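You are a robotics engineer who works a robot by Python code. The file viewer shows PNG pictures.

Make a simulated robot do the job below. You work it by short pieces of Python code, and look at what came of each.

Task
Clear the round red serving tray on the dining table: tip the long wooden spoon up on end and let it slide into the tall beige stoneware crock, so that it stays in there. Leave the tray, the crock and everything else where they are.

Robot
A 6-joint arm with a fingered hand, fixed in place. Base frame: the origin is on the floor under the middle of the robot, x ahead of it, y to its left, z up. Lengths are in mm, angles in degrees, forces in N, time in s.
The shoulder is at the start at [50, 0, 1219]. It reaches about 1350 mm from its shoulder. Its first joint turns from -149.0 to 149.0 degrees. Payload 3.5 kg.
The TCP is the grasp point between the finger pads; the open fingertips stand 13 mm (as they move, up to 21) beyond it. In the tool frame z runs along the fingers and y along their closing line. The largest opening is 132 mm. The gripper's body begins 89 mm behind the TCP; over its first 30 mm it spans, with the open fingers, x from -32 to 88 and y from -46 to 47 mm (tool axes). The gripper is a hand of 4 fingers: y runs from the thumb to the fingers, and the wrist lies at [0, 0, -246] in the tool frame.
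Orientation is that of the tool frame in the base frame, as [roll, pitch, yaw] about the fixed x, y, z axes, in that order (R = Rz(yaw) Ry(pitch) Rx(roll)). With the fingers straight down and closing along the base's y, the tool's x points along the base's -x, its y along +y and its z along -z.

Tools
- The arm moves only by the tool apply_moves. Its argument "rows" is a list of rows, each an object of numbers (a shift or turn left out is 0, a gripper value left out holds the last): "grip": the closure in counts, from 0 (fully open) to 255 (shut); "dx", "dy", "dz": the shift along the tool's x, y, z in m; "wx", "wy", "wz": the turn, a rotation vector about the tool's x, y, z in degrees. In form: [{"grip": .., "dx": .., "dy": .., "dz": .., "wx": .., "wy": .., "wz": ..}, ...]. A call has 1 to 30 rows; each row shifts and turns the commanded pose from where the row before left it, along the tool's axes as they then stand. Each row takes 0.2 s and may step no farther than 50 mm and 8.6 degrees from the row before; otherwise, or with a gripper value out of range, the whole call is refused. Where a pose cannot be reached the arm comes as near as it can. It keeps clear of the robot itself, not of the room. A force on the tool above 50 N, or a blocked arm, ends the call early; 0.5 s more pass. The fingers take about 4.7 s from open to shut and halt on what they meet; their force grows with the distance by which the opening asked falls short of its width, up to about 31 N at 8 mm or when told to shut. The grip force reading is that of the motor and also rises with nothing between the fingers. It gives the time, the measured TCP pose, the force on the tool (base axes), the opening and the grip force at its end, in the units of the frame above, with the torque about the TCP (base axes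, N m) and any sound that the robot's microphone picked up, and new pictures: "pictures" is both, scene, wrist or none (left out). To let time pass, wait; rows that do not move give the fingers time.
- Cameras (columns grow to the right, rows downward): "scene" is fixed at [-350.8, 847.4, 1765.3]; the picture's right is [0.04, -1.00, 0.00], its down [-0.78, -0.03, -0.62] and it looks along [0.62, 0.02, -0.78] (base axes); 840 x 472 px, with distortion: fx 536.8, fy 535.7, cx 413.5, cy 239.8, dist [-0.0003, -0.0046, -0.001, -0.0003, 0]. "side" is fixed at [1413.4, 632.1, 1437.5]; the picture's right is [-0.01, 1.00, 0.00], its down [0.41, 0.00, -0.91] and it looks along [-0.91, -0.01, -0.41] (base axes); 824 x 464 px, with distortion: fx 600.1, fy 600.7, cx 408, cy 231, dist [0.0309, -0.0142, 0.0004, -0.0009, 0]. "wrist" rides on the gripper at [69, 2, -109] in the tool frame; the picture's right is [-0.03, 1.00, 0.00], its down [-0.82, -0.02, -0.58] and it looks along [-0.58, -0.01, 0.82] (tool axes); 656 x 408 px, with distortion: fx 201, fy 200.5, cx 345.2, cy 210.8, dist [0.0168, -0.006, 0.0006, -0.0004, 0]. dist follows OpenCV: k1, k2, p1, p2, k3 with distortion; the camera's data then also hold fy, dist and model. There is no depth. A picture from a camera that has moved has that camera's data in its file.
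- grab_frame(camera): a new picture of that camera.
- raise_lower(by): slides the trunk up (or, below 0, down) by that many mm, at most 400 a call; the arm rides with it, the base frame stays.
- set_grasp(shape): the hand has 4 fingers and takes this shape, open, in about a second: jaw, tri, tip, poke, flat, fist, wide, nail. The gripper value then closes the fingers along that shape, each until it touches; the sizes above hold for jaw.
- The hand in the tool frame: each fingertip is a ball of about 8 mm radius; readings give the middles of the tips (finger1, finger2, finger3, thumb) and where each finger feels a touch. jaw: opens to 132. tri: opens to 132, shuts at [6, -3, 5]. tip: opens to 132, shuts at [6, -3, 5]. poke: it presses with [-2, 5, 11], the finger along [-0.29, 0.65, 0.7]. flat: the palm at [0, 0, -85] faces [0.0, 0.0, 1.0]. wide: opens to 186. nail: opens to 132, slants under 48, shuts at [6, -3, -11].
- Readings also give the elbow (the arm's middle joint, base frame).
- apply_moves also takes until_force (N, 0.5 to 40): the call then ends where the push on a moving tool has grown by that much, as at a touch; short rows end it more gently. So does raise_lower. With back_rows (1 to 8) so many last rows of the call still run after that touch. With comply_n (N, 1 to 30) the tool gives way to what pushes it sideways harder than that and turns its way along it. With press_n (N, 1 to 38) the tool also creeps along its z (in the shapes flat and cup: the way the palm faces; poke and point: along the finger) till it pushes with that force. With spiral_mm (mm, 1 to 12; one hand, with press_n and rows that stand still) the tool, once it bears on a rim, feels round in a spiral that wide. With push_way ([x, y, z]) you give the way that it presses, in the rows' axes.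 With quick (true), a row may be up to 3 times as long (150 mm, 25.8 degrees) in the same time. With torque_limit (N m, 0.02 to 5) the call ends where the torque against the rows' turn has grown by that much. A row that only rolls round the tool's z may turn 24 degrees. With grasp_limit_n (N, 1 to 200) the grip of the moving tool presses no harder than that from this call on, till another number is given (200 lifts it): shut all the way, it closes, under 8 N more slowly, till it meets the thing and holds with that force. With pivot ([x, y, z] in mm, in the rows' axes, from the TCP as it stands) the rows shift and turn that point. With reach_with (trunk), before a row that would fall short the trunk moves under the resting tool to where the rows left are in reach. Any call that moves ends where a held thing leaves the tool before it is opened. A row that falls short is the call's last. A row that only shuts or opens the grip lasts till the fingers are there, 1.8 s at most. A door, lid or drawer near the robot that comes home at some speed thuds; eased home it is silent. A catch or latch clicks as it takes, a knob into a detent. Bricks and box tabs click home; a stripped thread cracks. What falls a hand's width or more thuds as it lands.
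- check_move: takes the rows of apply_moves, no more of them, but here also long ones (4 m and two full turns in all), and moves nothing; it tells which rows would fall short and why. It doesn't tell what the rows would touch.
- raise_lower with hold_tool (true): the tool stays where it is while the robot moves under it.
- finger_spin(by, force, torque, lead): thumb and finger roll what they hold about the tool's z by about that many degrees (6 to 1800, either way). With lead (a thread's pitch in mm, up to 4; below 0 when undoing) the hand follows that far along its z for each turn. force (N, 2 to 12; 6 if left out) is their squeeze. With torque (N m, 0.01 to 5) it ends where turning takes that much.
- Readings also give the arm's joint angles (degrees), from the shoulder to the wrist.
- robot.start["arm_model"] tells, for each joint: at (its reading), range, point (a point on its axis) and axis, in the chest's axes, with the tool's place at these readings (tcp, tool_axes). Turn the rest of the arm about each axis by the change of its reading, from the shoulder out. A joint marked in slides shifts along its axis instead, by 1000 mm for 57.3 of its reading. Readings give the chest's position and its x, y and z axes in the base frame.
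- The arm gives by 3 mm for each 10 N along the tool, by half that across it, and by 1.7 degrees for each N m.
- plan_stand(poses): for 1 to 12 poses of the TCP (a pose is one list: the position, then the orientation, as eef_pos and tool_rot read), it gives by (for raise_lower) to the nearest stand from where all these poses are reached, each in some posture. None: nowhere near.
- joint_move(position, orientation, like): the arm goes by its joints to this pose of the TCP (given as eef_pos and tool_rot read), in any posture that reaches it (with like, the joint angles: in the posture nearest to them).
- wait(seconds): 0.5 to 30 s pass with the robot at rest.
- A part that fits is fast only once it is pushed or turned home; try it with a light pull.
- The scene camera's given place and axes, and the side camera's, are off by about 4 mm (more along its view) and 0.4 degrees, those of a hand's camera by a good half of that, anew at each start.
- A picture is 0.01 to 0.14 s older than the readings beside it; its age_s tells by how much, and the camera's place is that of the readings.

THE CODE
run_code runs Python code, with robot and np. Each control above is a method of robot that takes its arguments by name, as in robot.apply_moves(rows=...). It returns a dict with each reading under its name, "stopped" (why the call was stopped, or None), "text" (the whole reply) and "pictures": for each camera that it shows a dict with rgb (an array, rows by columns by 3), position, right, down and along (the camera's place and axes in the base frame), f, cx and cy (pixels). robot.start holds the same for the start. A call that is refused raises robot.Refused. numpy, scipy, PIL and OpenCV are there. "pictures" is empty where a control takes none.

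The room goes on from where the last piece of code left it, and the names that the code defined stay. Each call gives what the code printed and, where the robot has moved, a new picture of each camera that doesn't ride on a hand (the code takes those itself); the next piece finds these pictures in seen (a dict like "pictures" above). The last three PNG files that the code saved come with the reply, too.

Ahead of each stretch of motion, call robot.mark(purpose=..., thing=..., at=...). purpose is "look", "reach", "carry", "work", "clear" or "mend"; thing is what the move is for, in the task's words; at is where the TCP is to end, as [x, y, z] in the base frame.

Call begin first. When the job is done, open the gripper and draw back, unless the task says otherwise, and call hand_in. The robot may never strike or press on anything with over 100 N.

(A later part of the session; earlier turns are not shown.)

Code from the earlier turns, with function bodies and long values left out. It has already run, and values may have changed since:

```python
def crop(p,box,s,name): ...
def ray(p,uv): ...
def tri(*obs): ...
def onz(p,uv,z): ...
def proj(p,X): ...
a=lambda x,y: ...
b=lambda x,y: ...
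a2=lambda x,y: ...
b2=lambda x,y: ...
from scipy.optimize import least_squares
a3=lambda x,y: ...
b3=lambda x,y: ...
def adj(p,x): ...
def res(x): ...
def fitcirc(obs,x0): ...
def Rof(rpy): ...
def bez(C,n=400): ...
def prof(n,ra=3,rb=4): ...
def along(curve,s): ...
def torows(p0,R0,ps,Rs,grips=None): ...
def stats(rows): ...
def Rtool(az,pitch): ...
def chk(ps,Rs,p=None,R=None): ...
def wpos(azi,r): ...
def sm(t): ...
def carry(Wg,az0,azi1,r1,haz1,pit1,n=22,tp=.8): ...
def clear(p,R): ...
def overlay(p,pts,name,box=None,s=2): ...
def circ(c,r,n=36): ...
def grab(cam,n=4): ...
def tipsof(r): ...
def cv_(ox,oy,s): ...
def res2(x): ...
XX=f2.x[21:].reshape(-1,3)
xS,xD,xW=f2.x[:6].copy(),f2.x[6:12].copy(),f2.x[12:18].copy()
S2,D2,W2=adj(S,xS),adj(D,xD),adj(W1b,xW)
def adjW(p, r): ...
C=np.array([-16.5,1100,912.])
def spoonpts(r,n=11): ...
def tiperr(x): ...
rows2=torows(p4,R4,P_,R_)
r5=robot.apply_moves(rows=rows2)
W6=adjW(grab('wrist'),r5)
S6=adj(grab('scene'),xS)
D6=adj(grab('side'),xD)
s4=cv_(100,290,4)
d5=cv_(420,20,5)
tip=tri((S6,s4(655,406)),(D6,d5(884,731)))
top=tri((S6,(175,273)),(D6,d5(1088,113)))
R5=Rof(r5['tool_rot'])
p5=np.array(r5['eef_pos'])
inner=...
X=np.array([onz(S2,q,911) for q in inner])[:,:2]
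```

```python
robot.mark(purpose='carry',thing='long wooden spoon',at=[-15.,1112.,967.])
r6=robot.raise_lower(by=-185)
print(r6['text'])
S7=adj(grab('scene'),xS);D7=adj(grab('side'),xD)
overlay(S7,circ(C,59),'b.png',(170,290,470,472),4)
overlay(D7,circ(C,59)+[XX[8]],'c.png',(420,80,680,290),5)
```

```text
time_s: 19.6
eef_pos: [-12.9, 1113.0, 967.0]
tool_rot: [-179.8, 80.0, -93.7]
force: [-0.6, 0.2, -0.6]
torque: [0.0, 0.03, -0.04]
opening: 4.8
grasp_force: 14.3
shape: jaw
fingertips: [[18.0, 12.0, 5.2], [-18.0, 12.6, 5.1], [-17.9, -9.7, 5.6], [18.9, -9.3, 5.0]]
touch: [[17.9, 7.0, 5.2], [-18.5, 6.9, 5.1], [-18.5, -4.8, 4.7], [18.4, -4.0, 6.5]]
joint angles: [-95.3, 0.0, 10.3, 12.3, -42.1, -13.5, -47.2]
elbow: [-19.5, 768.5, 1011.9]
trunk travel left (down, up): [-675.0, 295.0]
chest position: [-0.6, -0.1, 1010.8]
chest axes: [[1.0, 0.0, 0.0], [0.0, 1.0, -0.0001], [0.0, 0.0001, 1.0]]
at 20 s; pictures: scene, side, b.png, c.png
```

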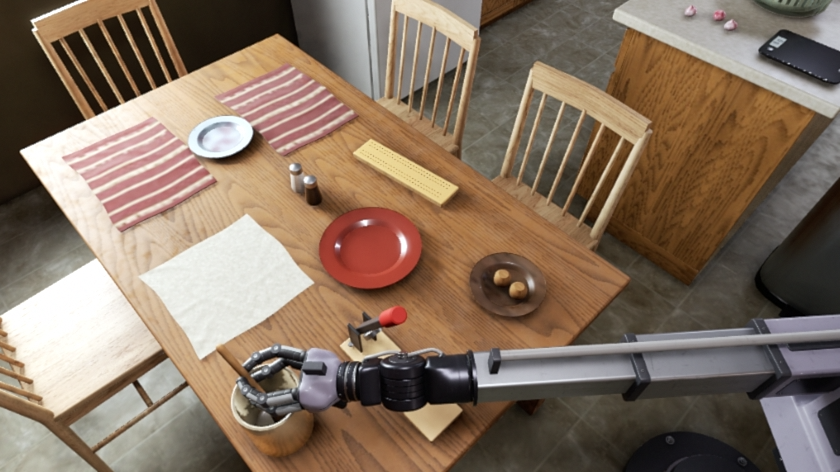

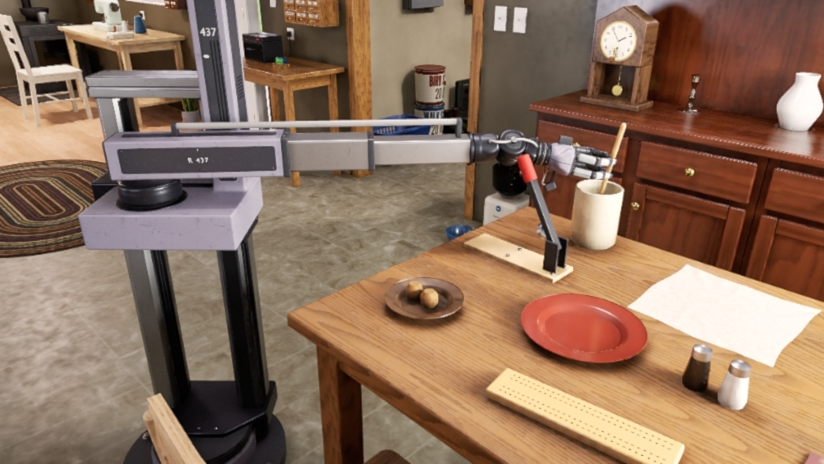

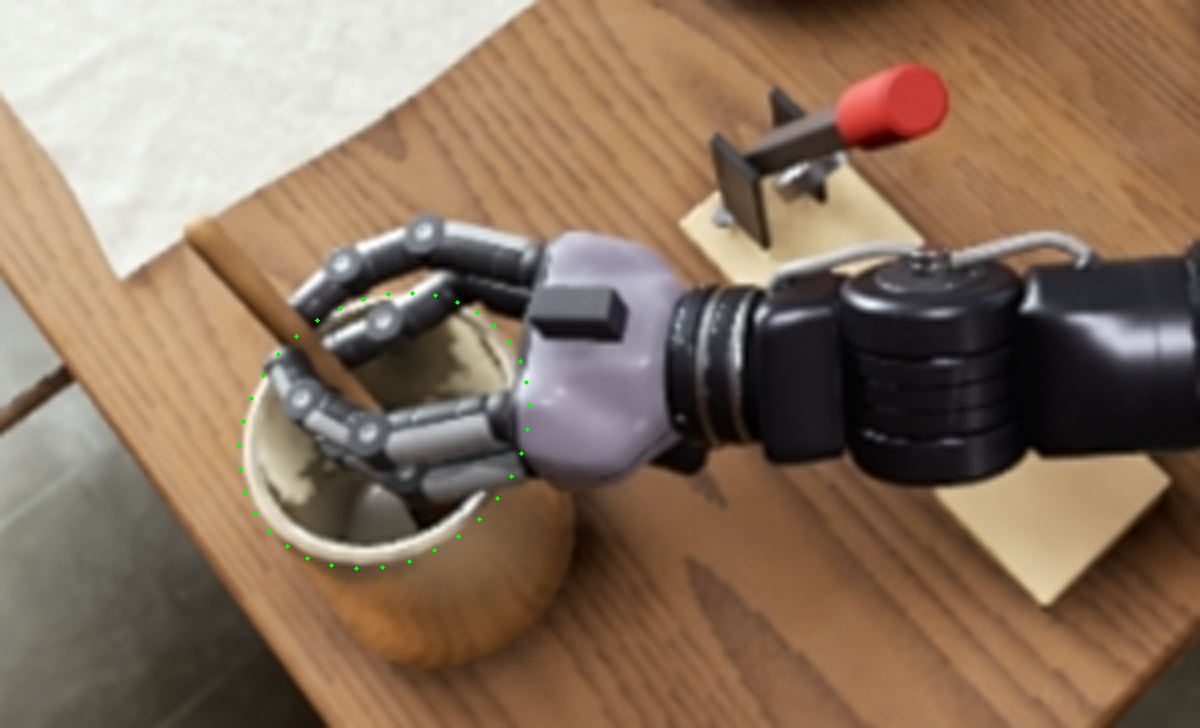

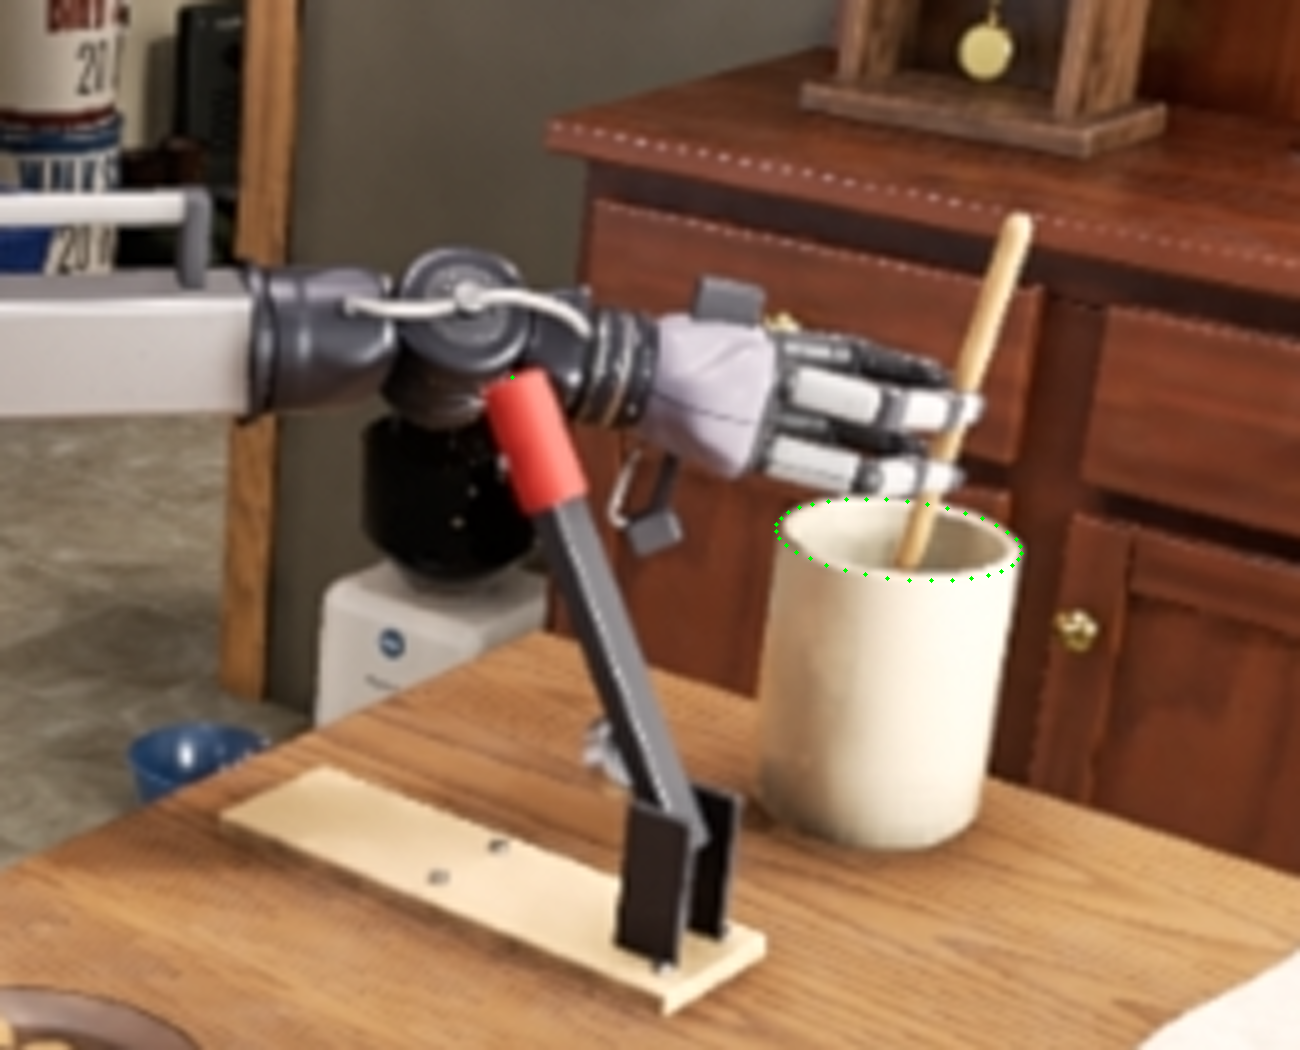

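```python
robot.mark(purpose='clear',thing='long wooden spoon',at=[float(x) for x in r6['eef_pos']])
r7=robot.apply_moves(rows=[dict(grip=160)])
print(r7['text'])
S8=adj(grab('scene'),xS);D8=adj(grab('side'),xD)
overlay(S8,circ(C,59),'b.png',(140,290,470,472),4)
overlay(D8,circ(C,59)+[XX[8]],'c.png',(420,80,680,290),5)
```

```text
time_s: 21.2
eef_pos: [-12.9, 1112.9, 966.9]
tool_rot: [-179.8, 80.0, -93.7]
force: [0.3, -1.1, -0.5]
mean force: [-0.01, 0.09, -0.48]
torque: [0.04, -0.01, 0.0]
opening: 48.3
grasp_force: 0.2
shape: jaw
fingertips: [[18.1, 31.9, 5.1], [-17.9, 32.3, 5.2], [-17.1, -31.7, 5.3], [17.4, -33.1, 5.6]]
joint angles: [-95.3, 0.0, 10.3, 12.3, -42.0, -13.5, -47.2]
elbow: [-19.5, 768.5, 1011.9]
joints allow a turn about the tool's z of: [220.0, -120.0]
trunk travel left (down, up): [-675.0, 295.0]
chest position: [-0.6, -0.2, 1010.8]
chest axes: [[1.0, 0.0, 0.0], [0.0, 1.0, 0.0], [0.0, 0.0, 1.0]]
at 21 s; pictures: scene, side, b.png, c.png
```

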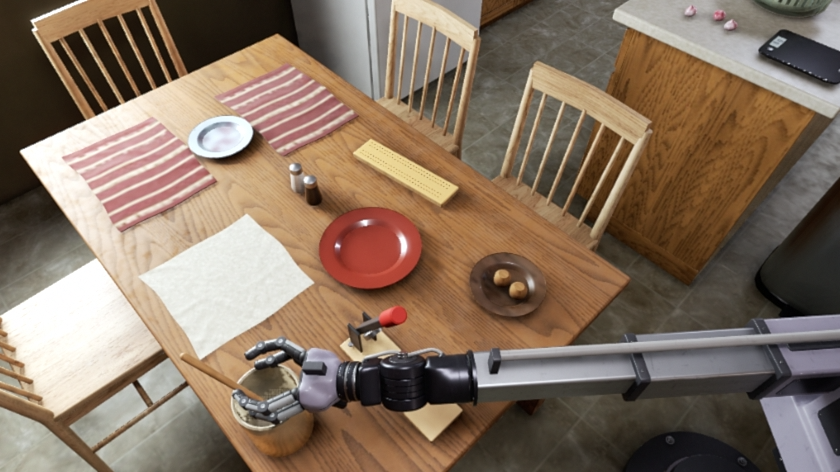

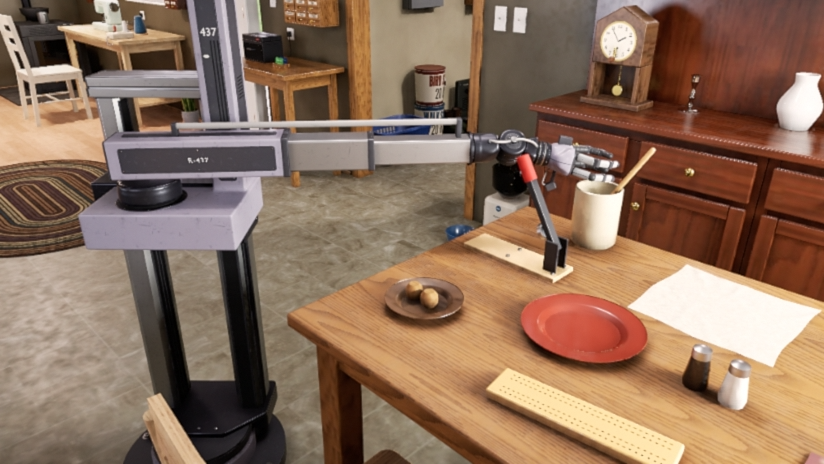

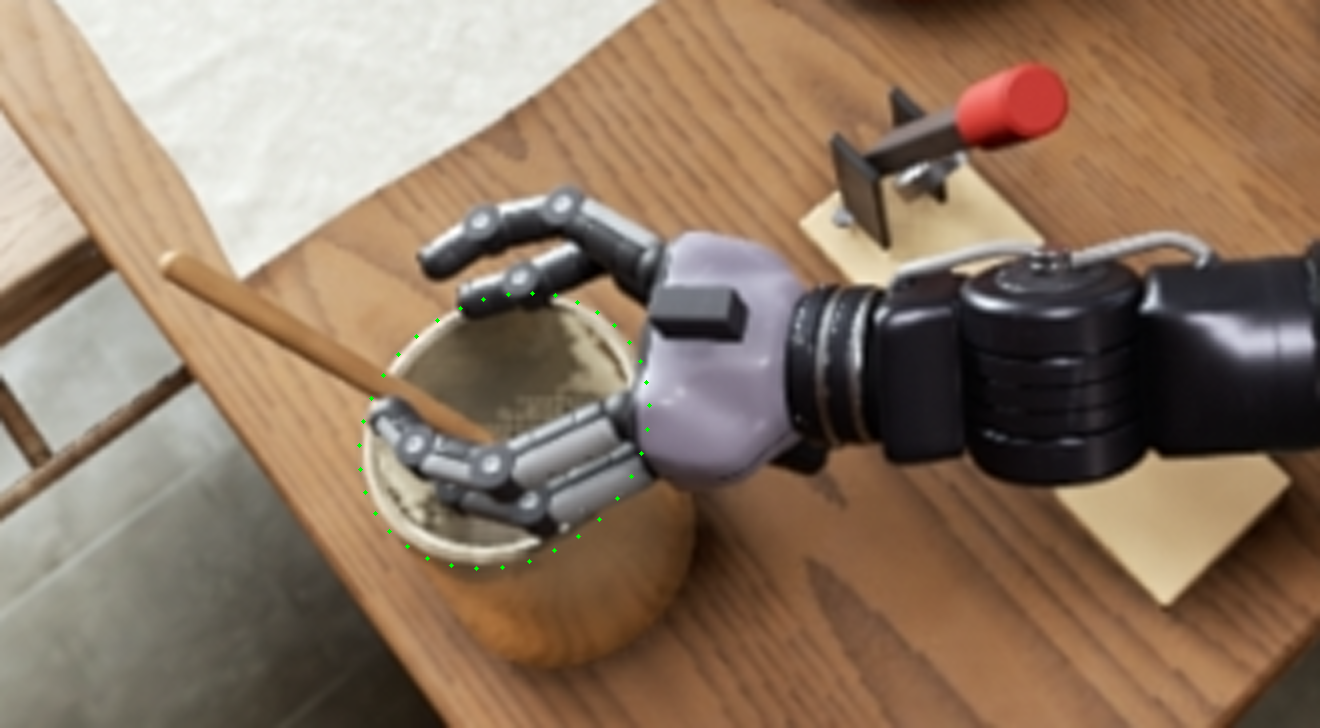

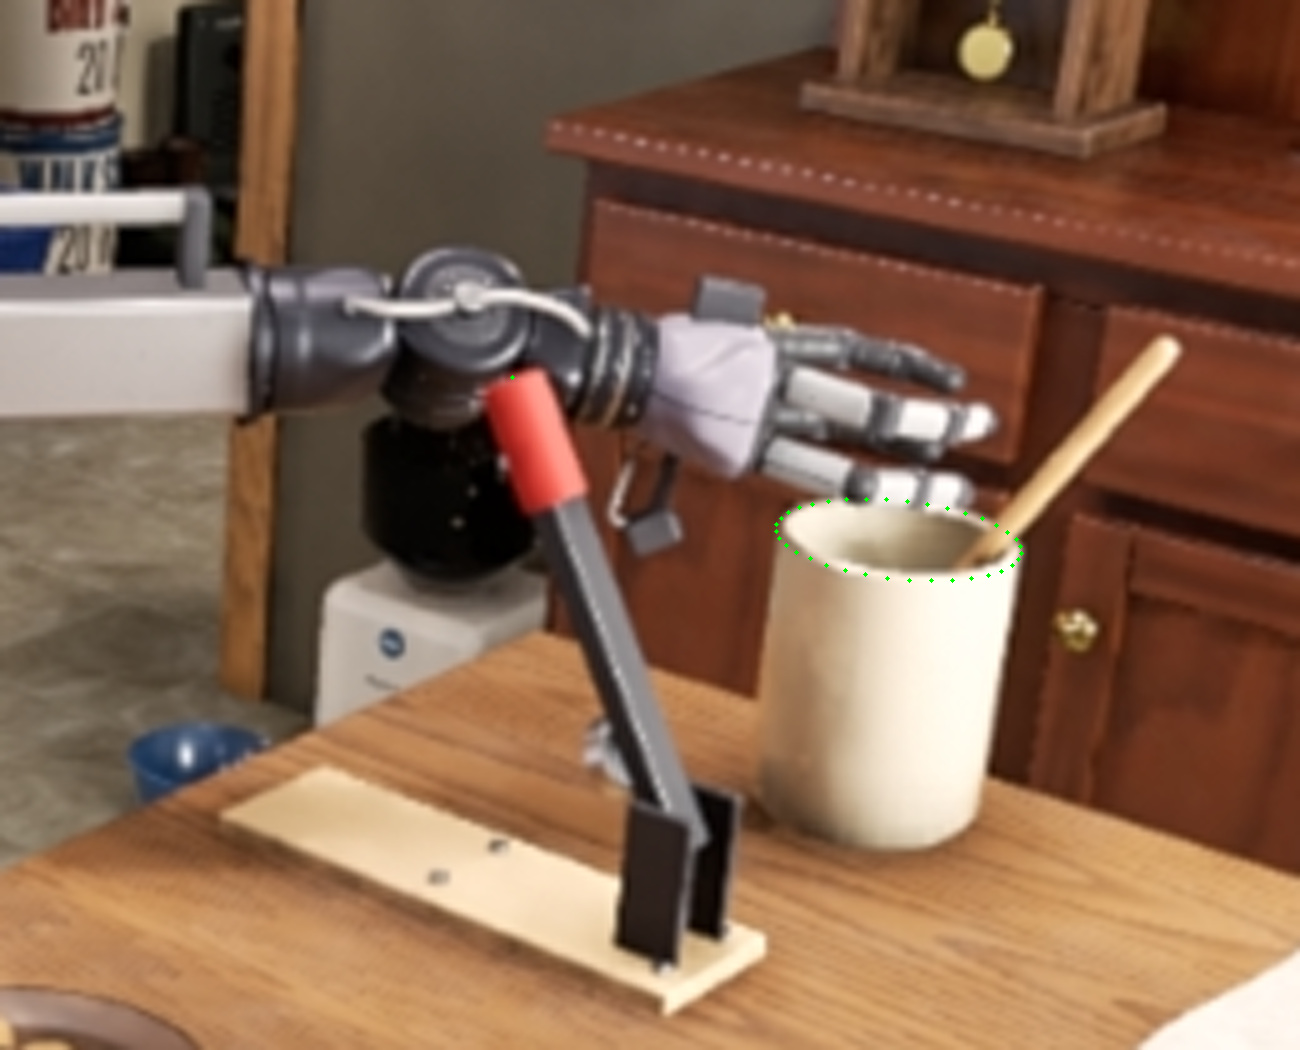

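```python
robot.mark(purpose='clear',thing='long wooden spoon',at=[-13.,1113.,1177.])
r8=robot.raise_lower(by=210)
print(r8['text'])
S9=adj(grab('scene'),xS);D9=adj(grab('side'),xD)
overlay(S9,circ(C,59)+circ([403.7,967.6,780.8],119),'b.png',(140,190,470,472),4)
overlay(D9,circ(C,59)+[XX[8]],'c.png',(420,80,680,290),5)
print('handle end before lifting',tri((S8,cv_(140,290,4)(165,261)),(D8,cv_(420,80,5)(1172,341))))
```

```text
time_s: 24.1
eef_pos: [-13.1, 1114.4, 1177.0]
tool_rot: [-179.8, 80.0, -93.7]
force: [0.0, 0.6, 0.3]
torque: [-0.03, -0.01, -0.03]
opening: 48.6
grasp_force: 0.1
shape: jaw
fingertips: [[18.1, 31.9, 5.1], [-17.9, 32.3, 5.2], [-17.1, -31.7, 5.3], [17.4, -33.1, 5.6]]
joint angles: [-95.3, 0.0, 10.3, 12.3, -42.0, -13.5, -47.3]
elbow: [-19.3, 772.2, 1218.4]
trunk travel left (down, up): [-885.0, 85.0]
chest position: [0.7, 0.5, 1219.2]
chest axes: [[1.0, 0.0, 0.0], [0.0, 1.0, 0.0], [0.0, 0.0, 1.0]]
handle end before lifting (array([   2.2, 1210.8, 1019.7]), [0.6, 0.6])
at 24 s; pictures: scene, side, b.png, c.png
```

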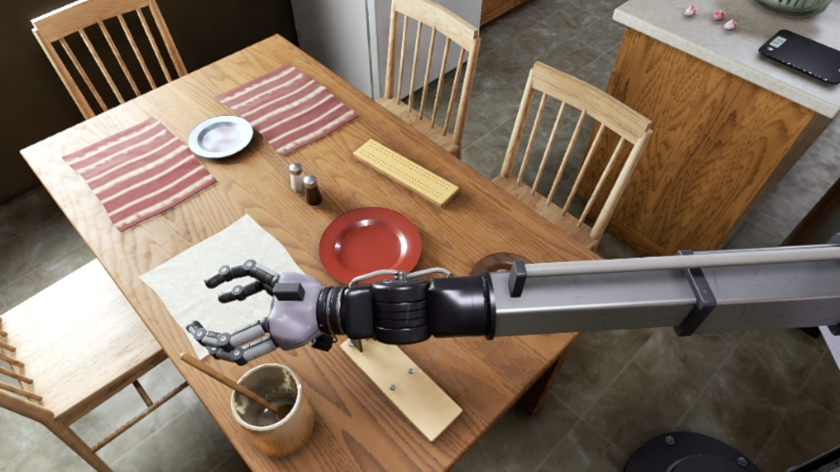

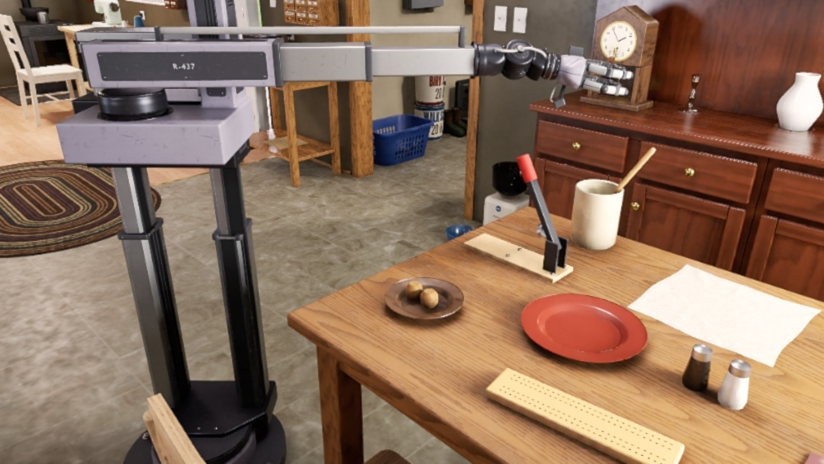

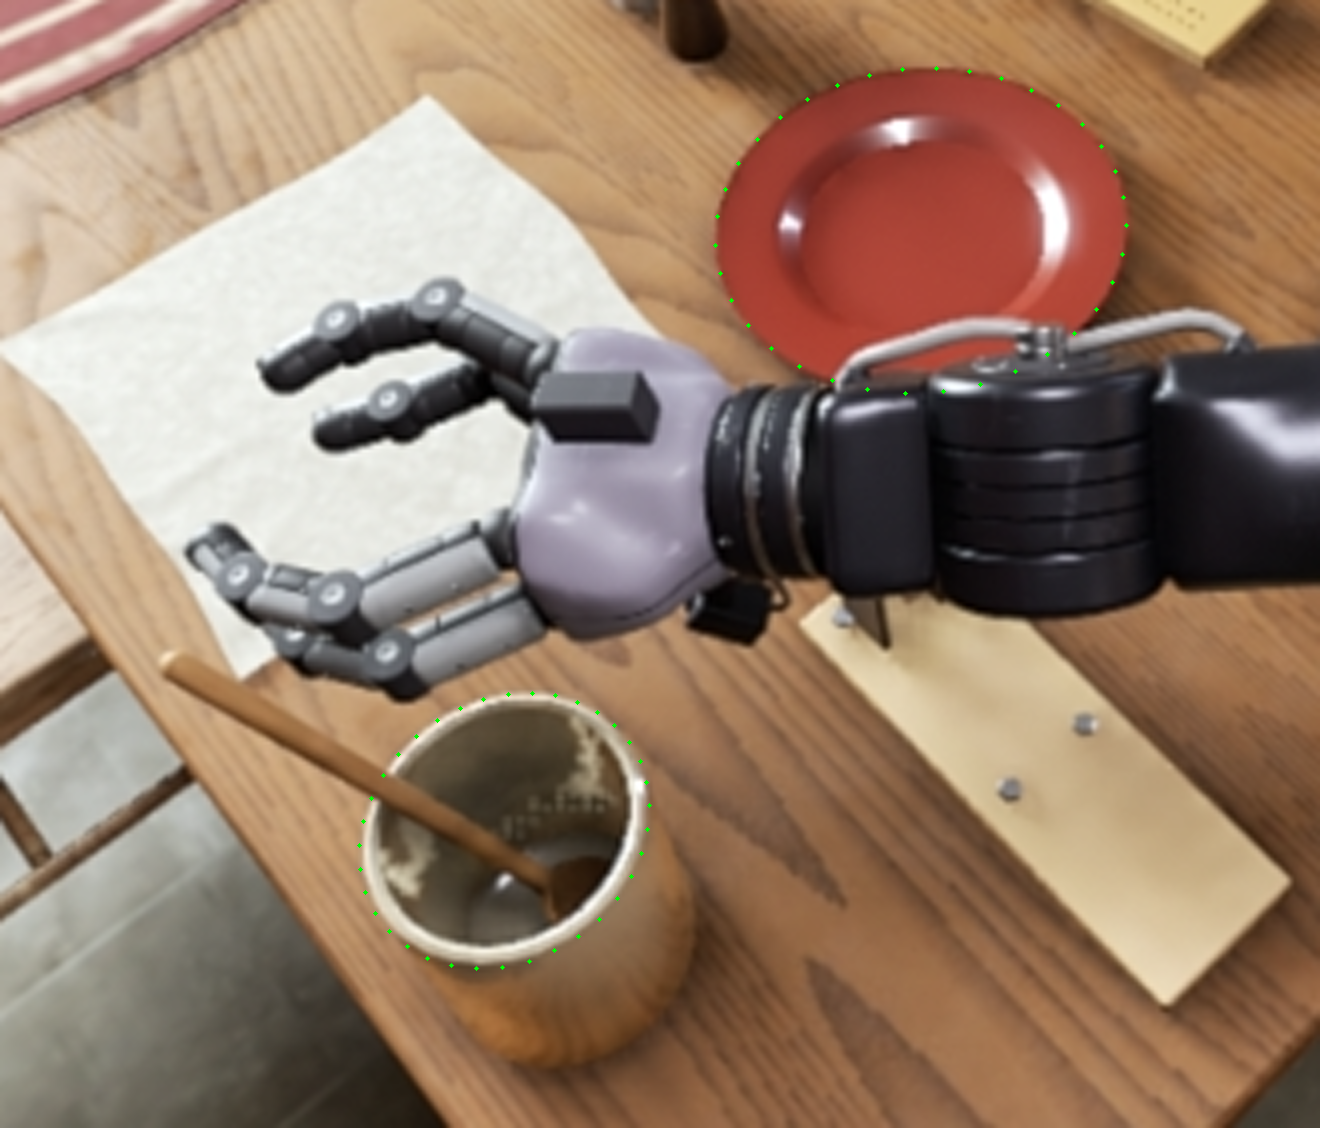

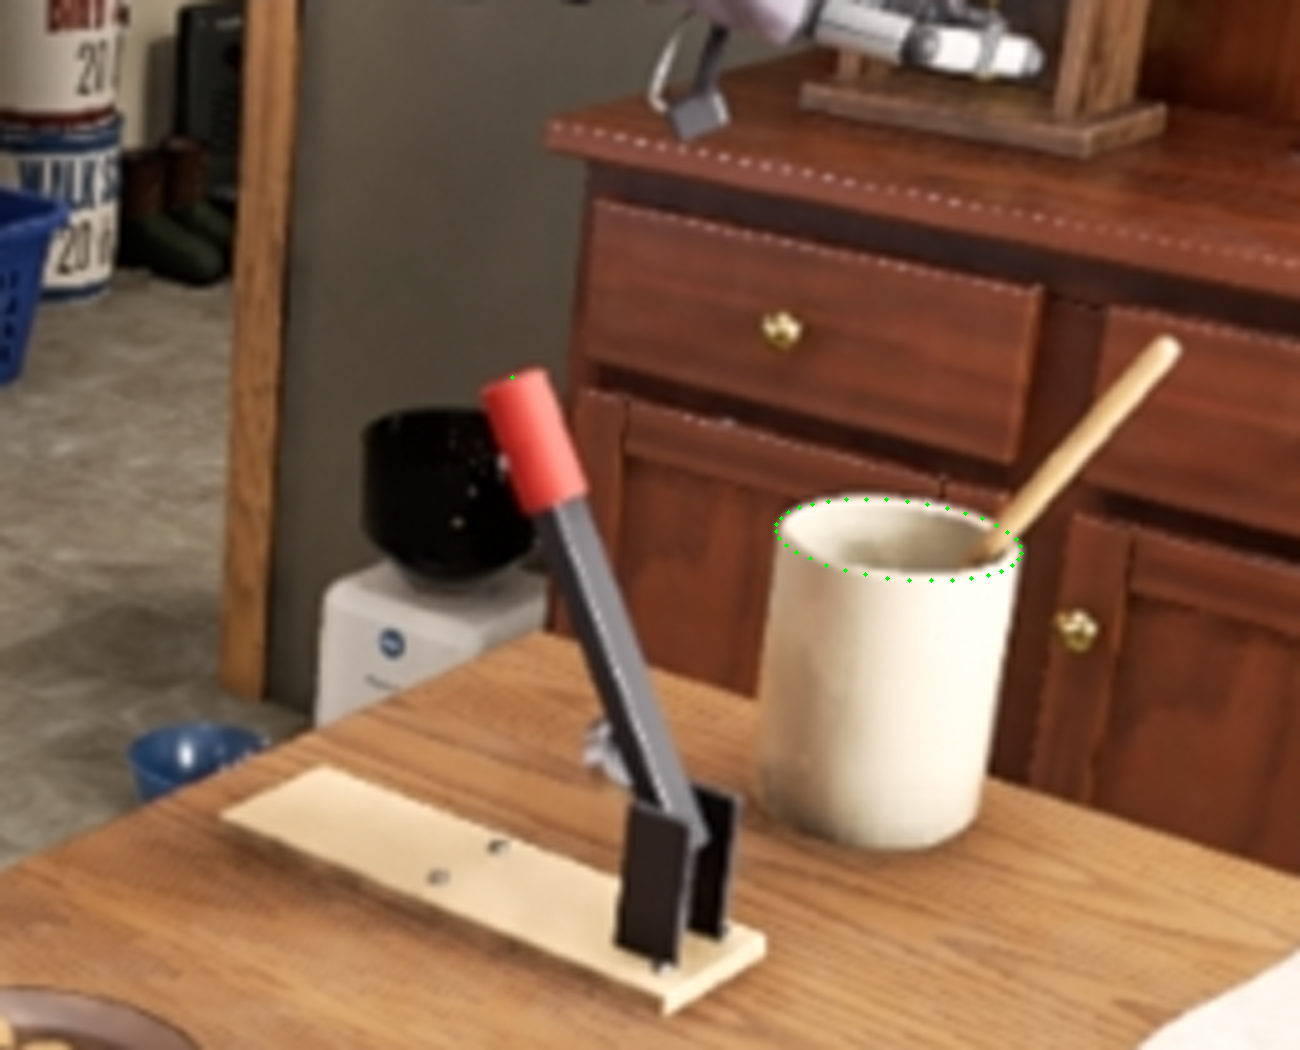

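Request:
hand_in()

```text
Handed in.
```

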